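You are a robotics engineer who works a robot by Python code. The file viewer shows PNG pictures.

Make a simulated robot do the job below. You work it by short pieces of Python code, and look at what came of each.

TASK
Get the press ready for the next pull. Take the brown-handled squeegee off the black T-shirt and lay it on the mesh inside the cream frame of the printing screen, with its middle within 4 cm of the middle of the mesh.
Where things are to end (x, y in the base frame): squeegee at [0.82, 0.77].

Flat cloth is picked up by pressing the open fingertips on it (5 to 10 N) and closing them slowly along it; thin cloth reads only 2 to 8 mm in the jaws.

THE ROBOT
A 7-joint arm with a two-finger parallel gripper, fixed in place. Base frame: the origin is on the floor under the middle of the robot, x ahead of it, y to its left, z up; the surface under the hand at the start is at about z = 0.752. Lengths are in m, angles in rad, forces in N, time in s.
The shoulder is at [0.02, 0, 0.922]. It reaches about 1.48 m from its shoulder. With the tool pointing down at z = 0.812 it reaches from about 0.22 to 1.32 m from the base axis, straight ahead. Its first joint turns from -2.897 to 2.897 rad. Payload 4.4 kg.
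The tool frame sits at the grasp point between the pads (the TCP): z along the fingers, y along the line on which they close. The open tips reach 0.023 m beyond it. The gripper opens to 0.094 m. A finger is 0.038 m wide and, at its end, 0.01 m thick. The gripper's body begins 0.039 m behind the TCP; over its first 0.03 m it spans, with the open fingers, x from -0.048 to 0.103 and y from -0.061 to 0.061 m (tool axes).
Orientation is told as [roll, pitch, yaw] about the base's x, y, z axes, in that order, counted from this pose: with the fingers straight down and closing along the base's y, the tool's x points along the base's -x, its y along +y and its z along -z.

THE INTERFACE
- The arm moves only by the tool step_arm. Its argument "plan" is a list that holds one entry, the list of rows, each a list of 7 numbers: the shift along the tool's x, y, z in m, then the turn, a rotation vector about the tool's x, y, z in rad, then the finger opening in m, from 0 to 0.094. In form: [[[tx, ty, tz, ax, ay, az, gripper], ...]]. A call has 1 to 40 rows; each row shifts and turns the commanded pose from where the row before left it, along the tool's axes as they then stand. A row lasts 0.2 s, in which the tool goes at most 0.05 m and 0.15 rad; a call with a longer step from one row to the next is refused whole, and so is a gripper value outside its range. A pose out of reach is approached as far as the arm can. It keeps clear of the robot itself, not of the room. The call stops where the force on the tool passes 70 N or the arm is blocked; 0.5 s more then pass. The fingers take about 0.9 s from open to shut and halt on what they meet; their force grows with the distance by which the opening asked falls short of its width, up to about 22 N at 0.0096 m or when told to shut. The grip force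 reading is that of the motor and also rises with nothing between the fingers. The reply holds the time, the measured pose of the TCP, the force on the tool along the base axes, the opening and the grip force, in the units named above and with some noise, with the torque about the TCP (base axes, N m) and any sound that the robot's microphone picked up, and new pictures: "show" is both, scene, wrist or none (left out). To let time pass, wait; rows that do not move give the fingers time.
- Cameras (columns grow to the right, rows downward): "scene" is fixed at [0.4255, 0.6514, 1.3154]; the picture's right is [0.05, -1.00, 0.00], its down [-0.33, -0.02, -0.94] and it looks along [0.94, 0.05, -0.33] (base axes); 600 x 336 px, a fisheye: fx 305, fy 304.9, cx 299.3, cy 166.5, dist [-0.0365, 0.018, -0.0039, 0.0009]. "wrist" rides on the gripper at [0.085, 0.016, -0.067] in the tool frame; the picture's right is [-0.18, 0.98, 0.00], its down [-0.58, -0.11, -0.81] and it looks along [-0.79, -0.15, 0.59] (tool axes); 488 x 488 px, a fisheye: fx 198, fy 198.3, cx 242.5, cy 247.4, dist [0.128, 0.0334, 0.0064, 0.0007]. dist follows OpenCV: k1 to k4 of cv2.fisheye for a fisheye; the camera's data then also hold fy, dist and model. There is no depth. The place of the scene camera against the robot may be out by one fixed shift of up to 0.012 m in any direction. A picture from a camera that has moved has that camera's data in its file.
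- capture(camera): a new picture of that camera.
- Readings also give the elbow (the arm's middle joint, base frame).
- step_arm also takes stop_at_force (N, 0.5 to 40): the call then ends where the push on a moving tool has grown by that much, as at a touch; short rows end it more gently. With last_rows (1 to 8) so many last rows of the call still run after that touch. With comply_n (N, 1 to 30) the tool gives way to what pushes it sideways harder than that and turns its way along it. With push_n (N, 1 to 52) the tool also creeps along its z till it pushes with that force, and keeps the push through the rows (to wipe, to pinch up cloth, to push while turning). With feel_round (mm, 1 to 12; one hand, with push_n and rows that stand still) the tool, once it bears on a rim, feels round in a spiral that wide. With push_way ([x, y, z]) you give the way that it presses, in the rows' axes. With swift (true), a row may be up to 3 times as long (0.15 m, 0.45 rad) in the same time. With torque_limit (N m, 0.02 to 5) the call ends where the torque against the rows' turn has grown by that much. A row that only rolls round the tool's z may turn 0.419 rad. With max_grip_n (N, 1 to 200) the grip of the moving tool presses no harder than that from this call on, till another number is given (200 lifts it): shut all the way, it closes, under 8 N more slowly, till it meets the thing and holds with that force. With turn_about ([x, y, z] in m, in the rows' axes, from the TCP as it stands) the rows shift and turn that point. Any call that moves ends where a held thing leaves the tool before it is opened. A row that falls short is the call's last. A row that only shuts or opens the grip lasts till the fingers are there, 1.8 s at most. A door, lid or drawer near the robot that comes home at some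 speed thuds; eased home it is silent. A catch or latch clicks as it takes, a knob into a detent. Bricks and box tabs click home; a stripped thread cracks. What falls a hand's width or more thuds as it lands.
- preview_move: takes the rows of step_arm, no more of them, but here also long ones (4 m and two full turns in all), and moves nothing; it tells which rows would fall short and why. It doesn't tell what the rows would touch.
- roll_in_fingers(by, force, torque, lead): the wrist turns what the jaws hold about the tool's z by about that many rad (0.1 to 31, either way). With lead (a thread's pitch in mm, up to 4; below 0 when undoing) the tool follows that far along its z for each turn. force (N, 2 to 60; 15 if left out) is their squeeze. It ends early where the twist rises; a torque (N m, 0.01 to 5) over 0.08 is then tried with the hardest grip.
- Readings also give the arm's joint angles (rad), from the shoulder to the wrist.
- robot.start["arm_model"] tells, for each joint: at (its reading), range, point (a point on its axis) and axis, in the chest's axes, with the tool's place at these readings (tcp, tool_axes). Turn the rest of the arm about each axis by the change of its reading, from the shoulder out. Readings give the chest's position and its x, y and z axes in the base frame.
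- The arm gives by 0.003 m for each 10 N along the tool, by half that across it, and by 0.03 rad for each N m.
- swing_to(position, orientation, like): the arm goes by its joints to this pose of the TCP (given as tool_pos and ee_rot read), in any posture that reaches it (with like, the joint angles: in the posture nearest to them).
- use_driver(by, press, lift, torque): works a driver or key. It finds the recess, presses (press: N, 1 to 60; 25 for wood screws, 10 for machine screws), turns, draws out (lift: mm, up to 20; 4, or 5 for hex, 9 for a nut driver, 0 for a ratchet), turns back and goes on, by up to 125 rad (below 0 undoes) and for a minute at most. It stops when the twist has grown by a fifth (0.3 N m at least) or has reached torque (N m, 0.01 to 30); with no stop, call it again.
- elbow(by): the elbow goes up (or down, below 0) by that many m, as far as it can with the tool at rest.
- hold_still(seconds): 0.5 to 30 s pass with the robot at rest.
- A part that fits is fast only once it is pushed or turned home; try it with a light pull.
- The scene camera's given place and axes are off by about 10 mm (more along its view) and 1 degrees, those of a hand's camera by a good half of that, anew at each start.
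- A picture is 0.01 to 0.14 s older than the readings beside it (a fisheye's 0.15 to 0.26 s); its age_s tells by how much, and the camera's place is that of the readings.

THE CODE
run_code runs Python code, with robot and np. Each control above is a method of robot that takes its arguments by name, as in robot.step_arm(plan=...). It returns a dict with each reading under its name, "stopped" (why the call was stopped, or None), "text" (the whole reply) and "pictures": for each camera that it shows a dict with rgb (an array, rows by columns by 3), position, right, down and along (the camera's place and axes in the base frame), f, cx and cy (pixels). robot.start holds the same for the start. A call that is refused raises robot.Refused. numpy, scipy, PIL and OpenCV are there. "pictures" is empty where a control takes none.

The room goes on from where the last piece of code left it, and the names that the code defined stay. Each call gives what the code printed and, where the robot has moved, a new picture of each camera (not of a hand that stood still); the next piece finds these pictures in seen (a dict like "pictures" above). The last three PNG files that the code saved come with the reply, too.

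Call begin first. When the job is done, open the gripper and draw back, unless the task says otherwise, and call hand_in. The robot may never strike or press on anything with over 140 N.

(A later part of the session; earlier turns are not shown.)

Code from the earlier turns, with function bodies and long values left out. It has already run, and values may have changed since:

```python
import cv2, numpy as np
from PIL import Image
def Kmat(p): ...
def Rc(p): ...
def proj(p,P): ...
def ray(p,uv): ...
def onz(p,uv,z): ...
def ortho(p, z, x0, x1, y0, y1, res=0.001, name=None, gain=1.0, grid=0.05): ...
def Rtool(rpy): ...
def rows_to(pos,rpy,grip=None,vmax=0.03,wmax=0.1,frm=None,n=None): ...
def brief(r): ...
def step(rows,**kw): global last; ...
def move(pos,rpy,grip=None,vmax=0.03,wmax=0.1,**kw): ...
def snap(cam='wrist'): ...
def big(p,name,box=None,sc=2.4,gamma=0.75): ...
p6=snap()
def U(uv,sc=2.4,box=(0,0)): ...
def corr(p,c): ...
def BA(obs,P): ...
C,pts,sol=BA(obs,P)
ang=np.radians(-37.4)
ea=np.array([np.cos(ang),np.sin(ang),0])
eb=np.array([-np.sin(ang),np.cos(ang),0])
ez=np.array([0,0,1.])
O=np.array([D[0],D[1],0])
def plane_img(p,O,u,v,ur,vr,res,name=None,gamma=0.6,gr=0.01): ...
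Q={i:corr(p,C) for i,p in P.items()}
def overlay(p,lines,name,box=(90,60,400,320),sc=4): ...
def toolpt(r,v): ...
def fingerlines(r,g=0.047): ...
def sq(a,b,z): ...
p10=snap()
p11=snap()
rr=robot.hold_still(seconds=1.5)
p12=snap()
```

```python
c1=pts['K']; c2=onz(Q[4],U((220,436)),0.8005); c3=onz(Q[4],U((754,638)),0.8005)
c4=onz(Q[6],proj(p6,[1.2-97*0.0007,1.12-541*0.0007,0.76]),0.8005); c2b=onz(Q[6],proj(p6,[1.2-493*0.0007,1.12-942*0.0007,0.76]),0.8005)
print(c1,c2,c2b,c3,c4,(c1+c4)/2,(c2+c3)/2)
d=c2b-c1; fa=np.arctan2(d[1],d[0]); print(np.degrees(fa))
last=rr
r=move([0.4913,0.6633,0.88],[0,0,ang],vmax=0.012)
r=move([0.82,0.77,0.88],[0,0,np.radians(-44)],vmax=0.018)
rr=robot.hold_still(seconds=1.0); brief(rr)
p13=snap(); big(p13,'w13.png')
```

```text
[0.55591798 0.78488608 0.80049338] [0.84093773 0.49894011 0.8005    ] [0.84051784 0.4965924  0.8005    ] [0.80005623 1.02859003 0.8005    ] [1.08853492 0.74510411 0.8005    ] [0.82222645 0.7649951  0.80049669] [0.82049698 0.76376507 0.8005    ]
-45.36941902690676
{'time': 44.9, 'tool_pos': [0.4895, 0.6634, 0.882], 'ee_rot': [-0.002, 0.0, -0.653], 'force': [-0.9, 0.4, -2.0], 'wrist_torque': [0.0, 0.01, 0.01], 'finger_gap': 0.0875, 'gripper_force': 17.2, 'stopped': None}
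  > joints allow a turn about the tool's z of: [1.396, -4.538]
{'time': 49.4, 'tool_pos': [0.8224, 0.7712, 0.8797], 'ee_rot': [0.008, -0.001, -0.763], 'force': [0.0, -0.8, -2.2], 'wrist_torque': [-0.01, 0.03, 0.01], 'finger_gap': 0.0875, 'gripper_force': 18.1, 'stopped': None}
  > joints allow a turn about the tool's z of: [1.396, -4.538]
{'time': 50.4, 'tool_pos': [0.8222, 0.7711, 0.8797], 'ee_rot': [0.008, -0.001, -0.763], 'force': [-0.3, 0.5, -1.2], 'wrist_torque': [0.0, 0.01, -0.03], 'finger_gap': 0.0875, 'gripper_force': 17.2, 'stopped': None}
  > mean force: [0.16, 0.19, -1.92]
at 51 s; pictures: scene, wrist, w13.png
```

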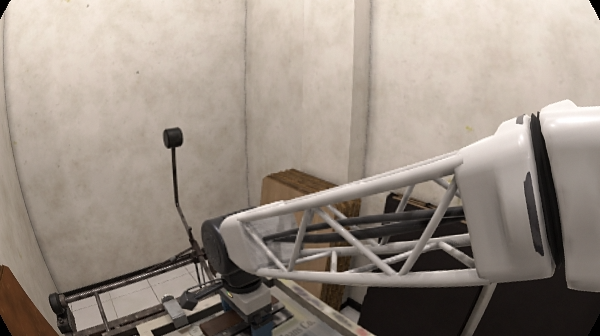

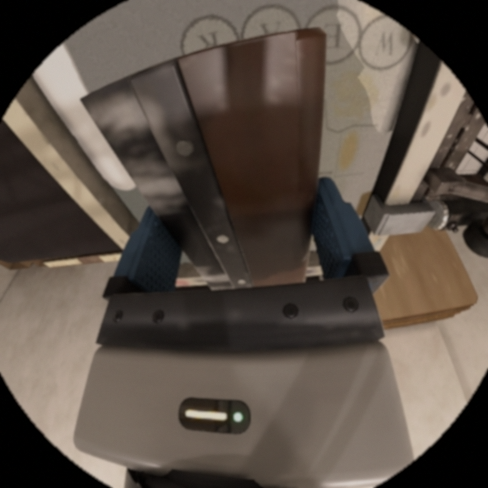

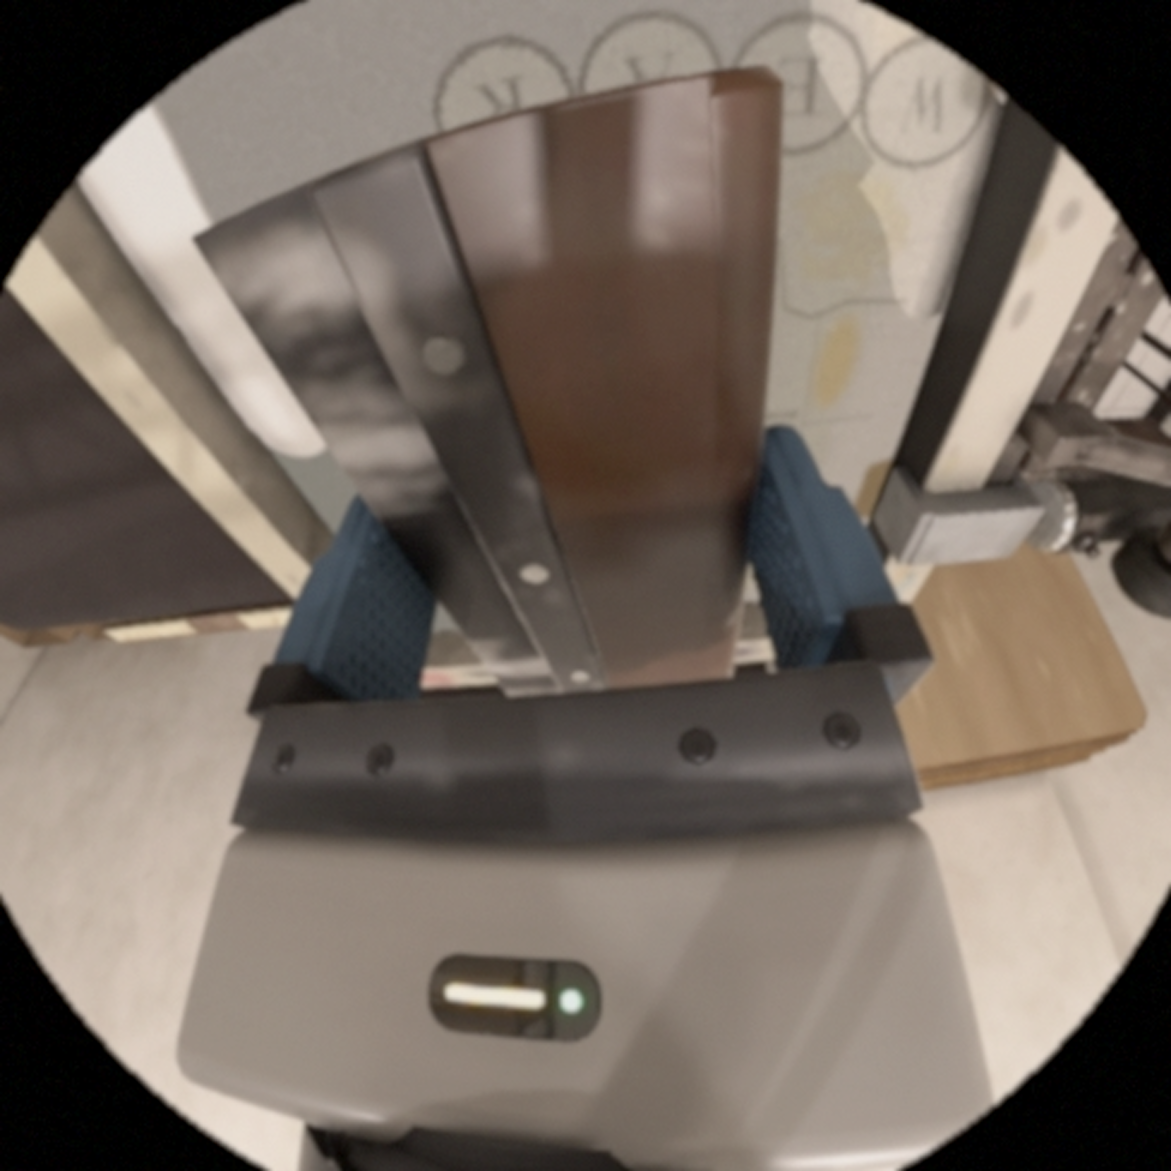

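```python
last=rr
r=move([0.8205,0.767,0.815],[0,0,np.radians(-44)],vmax=0.008)
r=step([[0,0,0.001,0,0,0,0.07]]*32,stop_at_force=3)
rr=robot.hold_still(seconds=1.0); brief(rr)
p14=snap(); big(p14,'w14.png')
```

```text
{'time': 53.1, 'tool_pos': [0.821, 0.7659, 0.8141], 'ee_rot': [-0.002, 0.008, -0.771], 'force': [-0.7, 0.5, -1.1], 'wrist_torque': [0.03, 0.0, 0.01], 'finger_gap': 0.0875, 'gripper_force': 17.4, 'stopped': None}
  > joints allow a turn about the tool's z of: [1.396, -4.538]
{'time': 58.0, 'tool_pos': [0.8209, 0.7661, 0.7969], 'ee_rot': [-0.005, 0.003, -0.771], 'force': [-0.5, -0.4, -2.3], 'wrist_torque': [-0.04, 0.04, 0.02], 'finger_gap': 0.0875, 'gripper_force': 16.9, 'stopped': "stopped in row 22: the force on the tool changed by as much as was asked; the commanded pose now lies on the row's line, as far along as the tool got"}
  > joints allow a turn about the tool's z of: [1.396, -4.538]
  > stopped in row 22: the force on the tool changed by as much as was asked; the commanded pose now lies on the row's line, as far along as the tool got
{'time': 59.0, 'tool_pos': [0.821, 0.7662, 0.7972], 'ee_rot': [-0.005, 0.003, -0.771], 'force': [-0.3, 0.2, -1.3], 'wrist_torque': [-0.01, 0.02, -0.03], 'finger_gap': 0.0875, 'gripper_force': 17.8, 'stopped': None}
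  > mean force: [-0.14, 0.0, -1.83]
at 60 s; pictures: scene, wrist, w14.png
```

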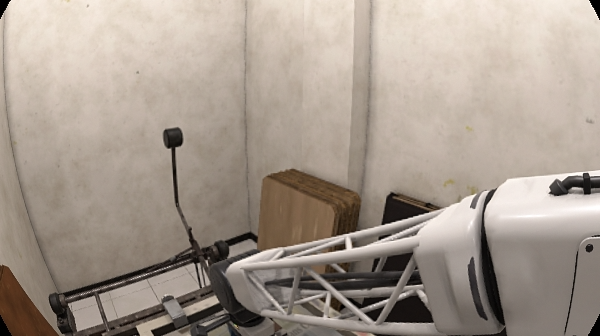

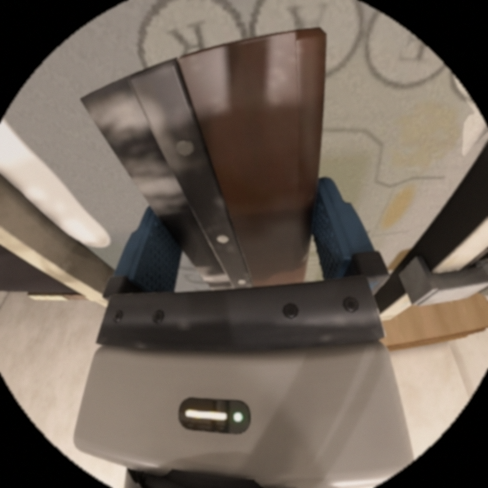

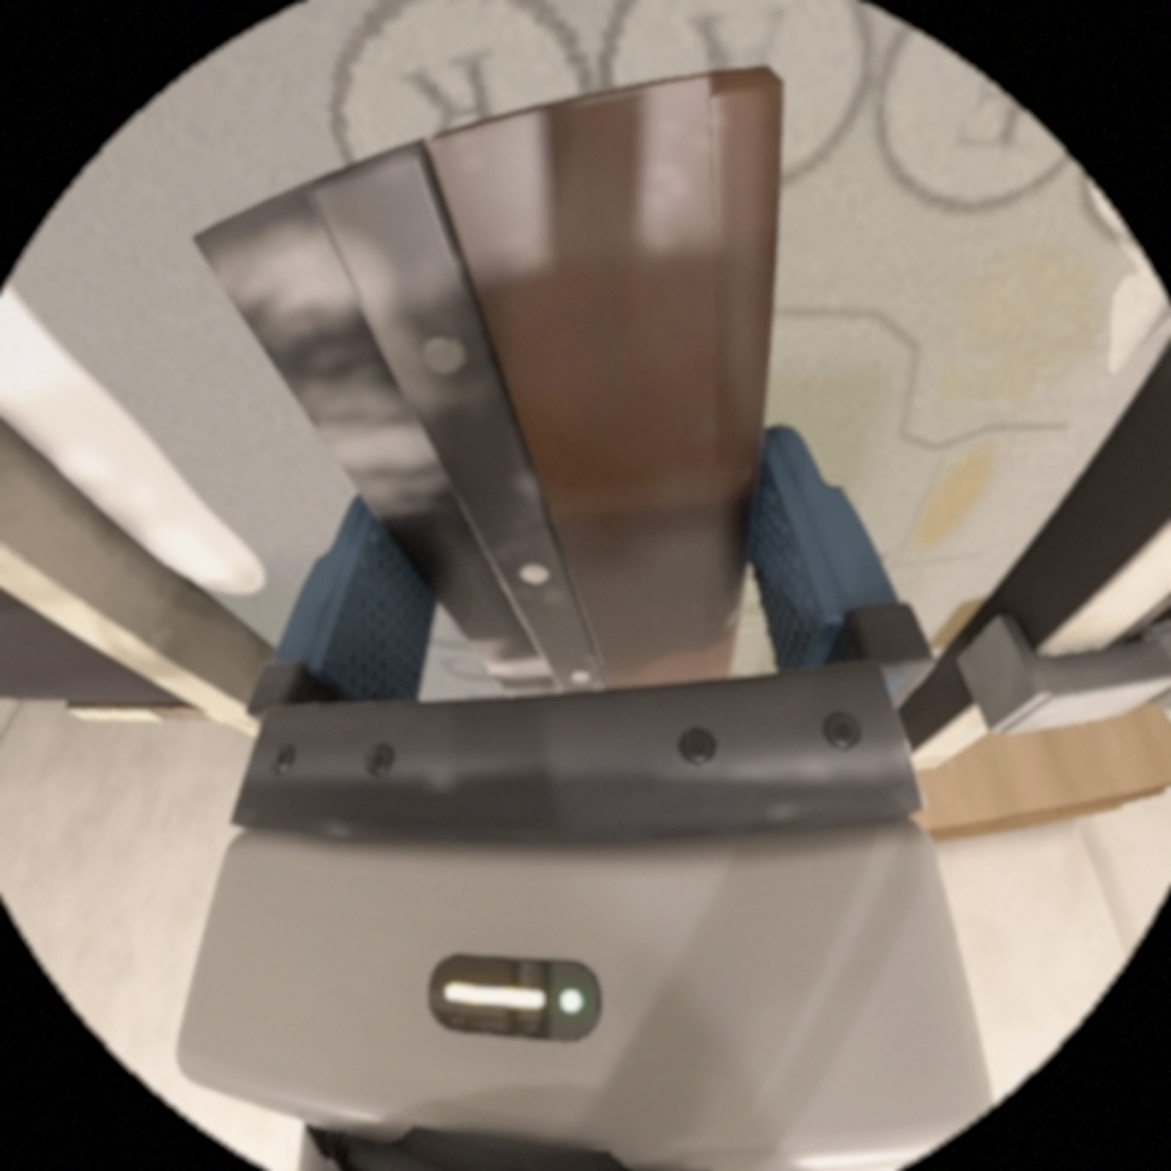

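```python
import re
def meanF(r): return np.array(eval(re.search(r'mean force: (\[.*?\])',r['text']).group(1)))
for i in range(5):
    r=robot.step_arm(plan=[[[0,0,0.0006,0,0,0,0.07]]]); last=r
    rr=robot.hold_still(seconds=1.0); F=meanF(rr); print(rr['tool_pos'],F,rr['wrist_torque'])
    if F[2]>-0.6: break
```

```text
[0.8209, 0.7662, 0.7969] [ 0.02  0.03 -1.35] [-0.08, -0.06, -0.03]
[0.8209, 0.7662, 0.7968] [-0.11  0.15 -0.11] [-0.1, 0.0, -0.03]
at 62 s; pictures: scene, wrist
```

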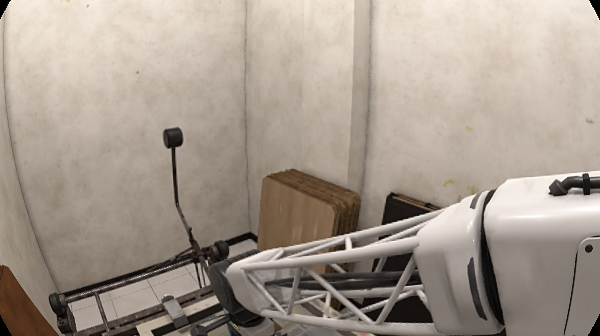

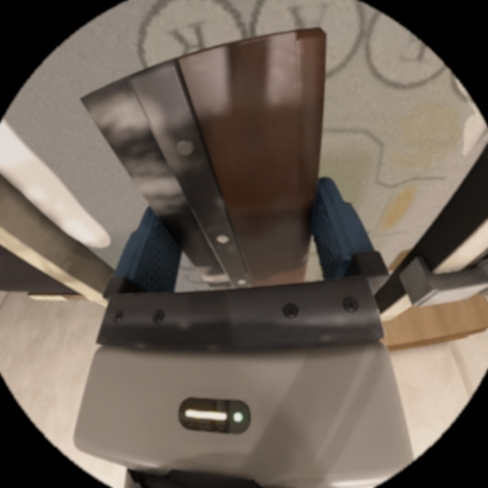

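```python
r=step([[0,0,0,0,0,0,0.084],[0,0,0,0,0,0,0.089]]+[[0,0,0,0,0,0,0.094]]*5)
r=step([[0,0,-0.003,0,0,0,0.094]]*10)
rr=robot.hold_still(seconds=1.0); brief(rr)
p15=snap(); big(p15,'w15.png')
```

```text
{'time': 63.7, 'tool_pos': [0.8193, 0.7665, 0.7947], 'ee_rot': [-0.003, 0.005, -0.773], 'force': [0.0, -0.5, 0.5], 'wrist_torque': [-0.02, -0.02, -0.03], 'finger_gap': 0.0942, 'gripper_force': 0.0, 'stopped': None}
  > mean force: [-0.06, -0.01, 0.28]
  > joints allow a turn about the tool's z of: [1.396, -4.538]
{'time': 66.0, 'tool_pos': [0.8189, 0.7665, 0.8258], 'ee_rot': [-0.003, 0.005, -0.773], 'force': [-0.3, -0.7, 0.4], 'wrist_torque': [0.01, 0.03, -0.03], 'finger_gap': 0.0942, 'gripper_force': 0.0, 'stopped': None}
  > joints allow a turn about the tool's z of: [1.396, -4.538]
{'time': 67.0, 'tool_pos': [0.8188, 0.7665, 0.8254], 'ee_rot': [-0.003, 0.005, -0.773], 'force': [0.9, -0.2, -0.2], 'wrist_torque': [-0.01, 0.0, 0.02], 'finger_gap': 0.0942, 'gripper_force': 0.1, 'stopped': None}
  > mean force: [0.01, -0.07, 0.16]
at 68 s; pictures: scene, wrist, w15.png
```

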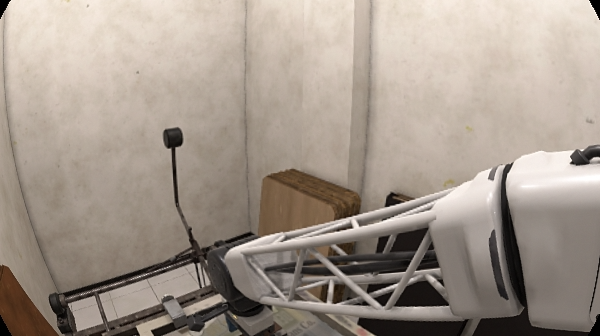

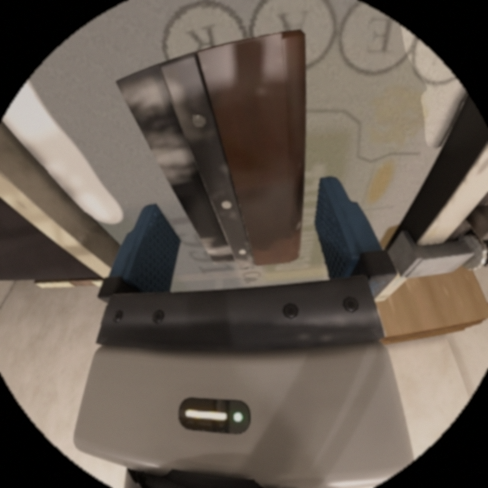

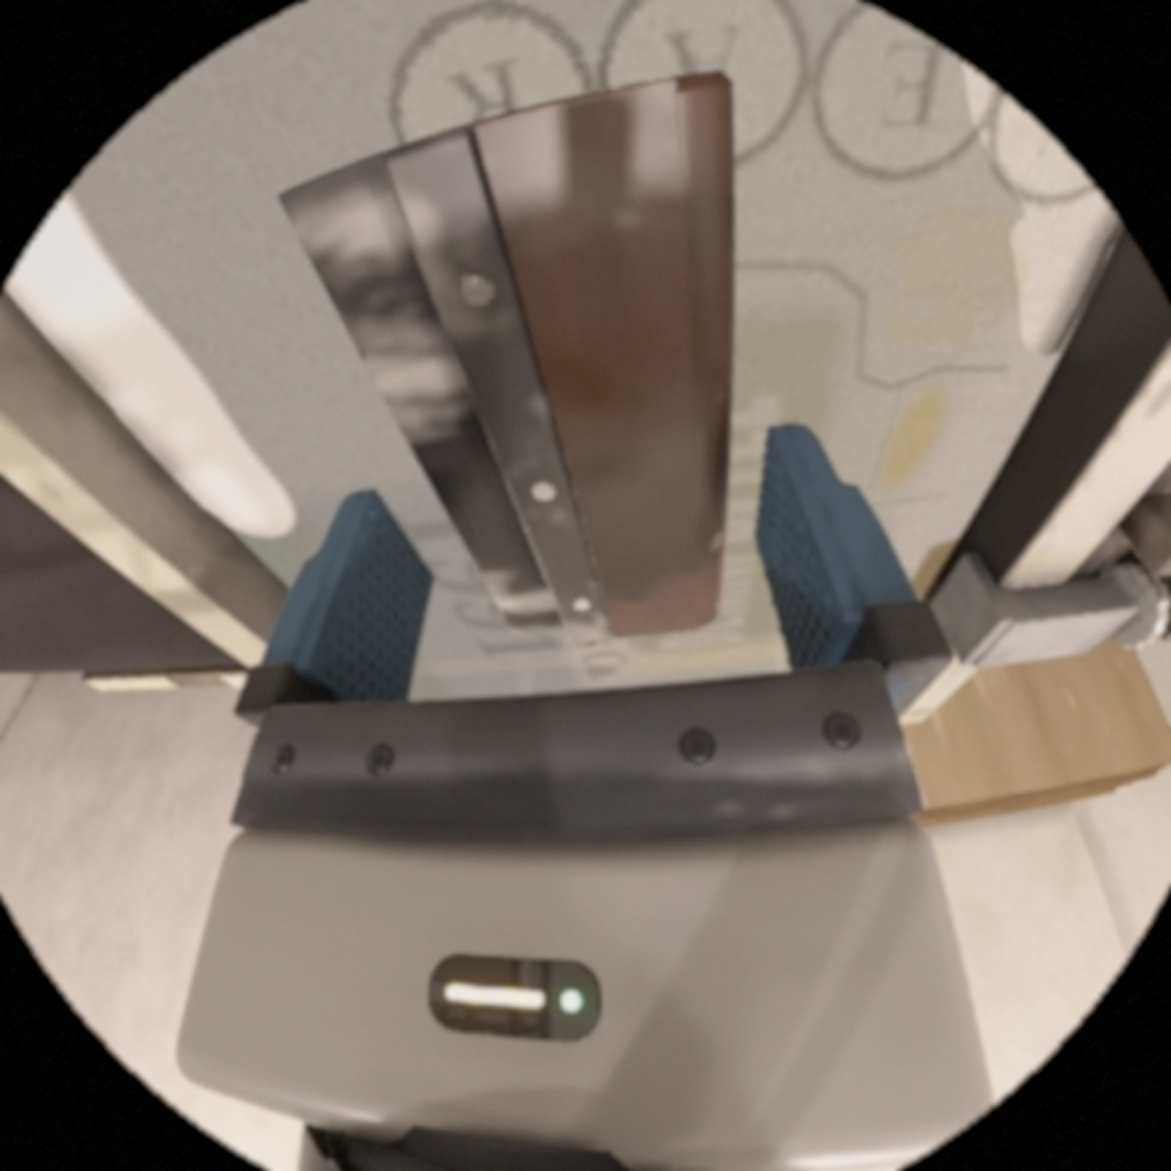

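```python
last=rr
r=move([0.819,0.7665,0.95],[0,0,np.radians(-44)],vmax=0.025)
r=move([0.71,0.70,1.06],[0,0,np.radians(20)],vmax=0.03)
robot.hold_still(seconds=2)
p16=snap(); q16=corr(p16,C); big(p16,'w16.png')
im=ortho(q16,0.785,0.5,1.15,0.45,1.1,res=0.00065)
cv2.circle(im,(int((1.1-0.765)/0.00065),int((1.15-0.821)/0.00065)),int(0.04/0.00065),(0,255,0),1)
cv2.drawMarker(im,(int((1.1-0.77)/0.00065),int((1.15-0.82)/0.00065)),(255,0,0))
Image.fromarray(im).save('o16.png')
```

```text
{'time': 69.0, 'tool_pos': [0.8219, 0.7665, 0.9499], 'ee_rot': [0.001, -0.001, -0.766], 'force': [-0.5, 0.2, 0.5], 'wrist_torque': [0.0, -0.02, 0.0], 'finger_gap': 0.0942, 'gripper_force': 0.1, 'stopped': None}
  > joints allow a turn about the tool's z of: [1.396, -4.538]
{'time': 71.9, 'tool_pos': [0.7081, 0.6994, 1.0622], 'ee_rot': [0.001, 0.0, 0.349], 'force': [-0.5, -0.4, -0.1], 'wrist_torque': [-0.03, 0.01, 0.01], 'finger_gap': 0.0942, 'gripper_force': 0.0, 'stopped': None}
  > joints allow a turn about the tool's z of: [2.443, -3.316]
at 74 s; pictures: scene, wrist, w16.png, o16.png
```

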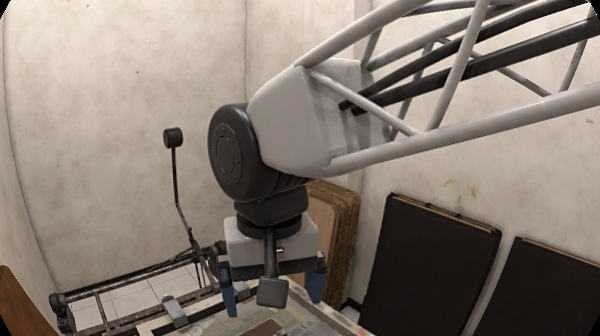

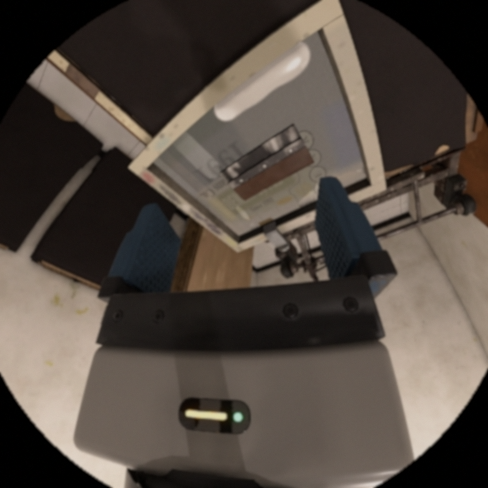

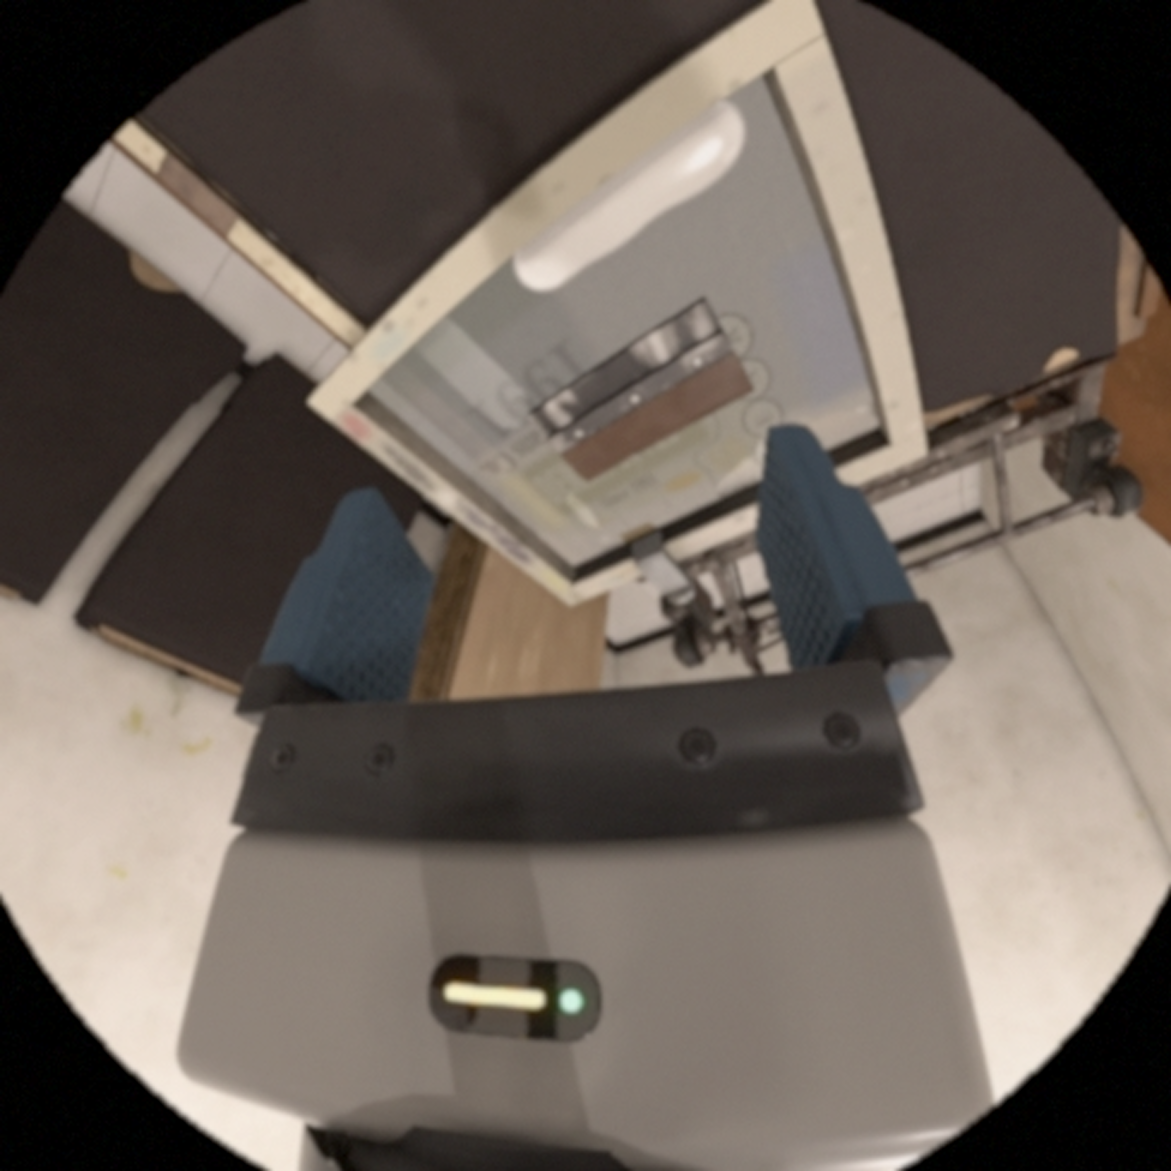

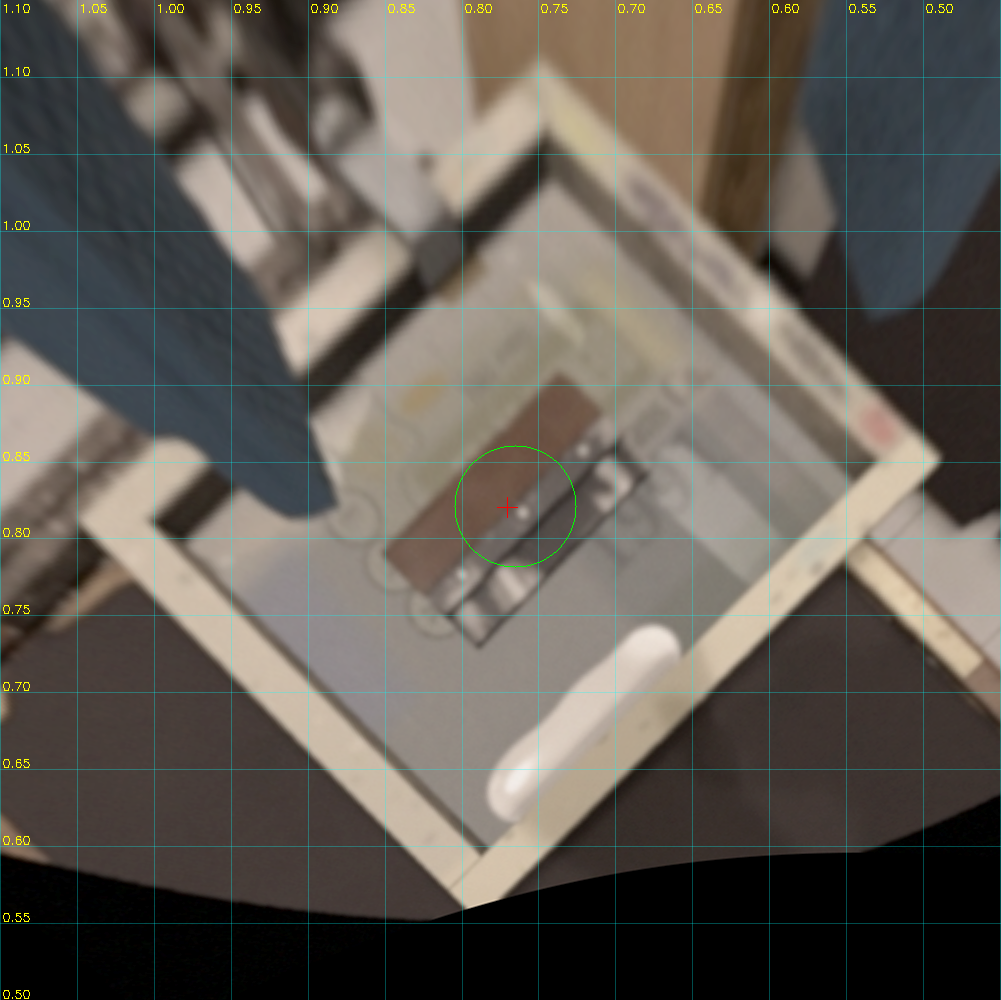

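Request:
hand_in()

```text
Handed in.
```

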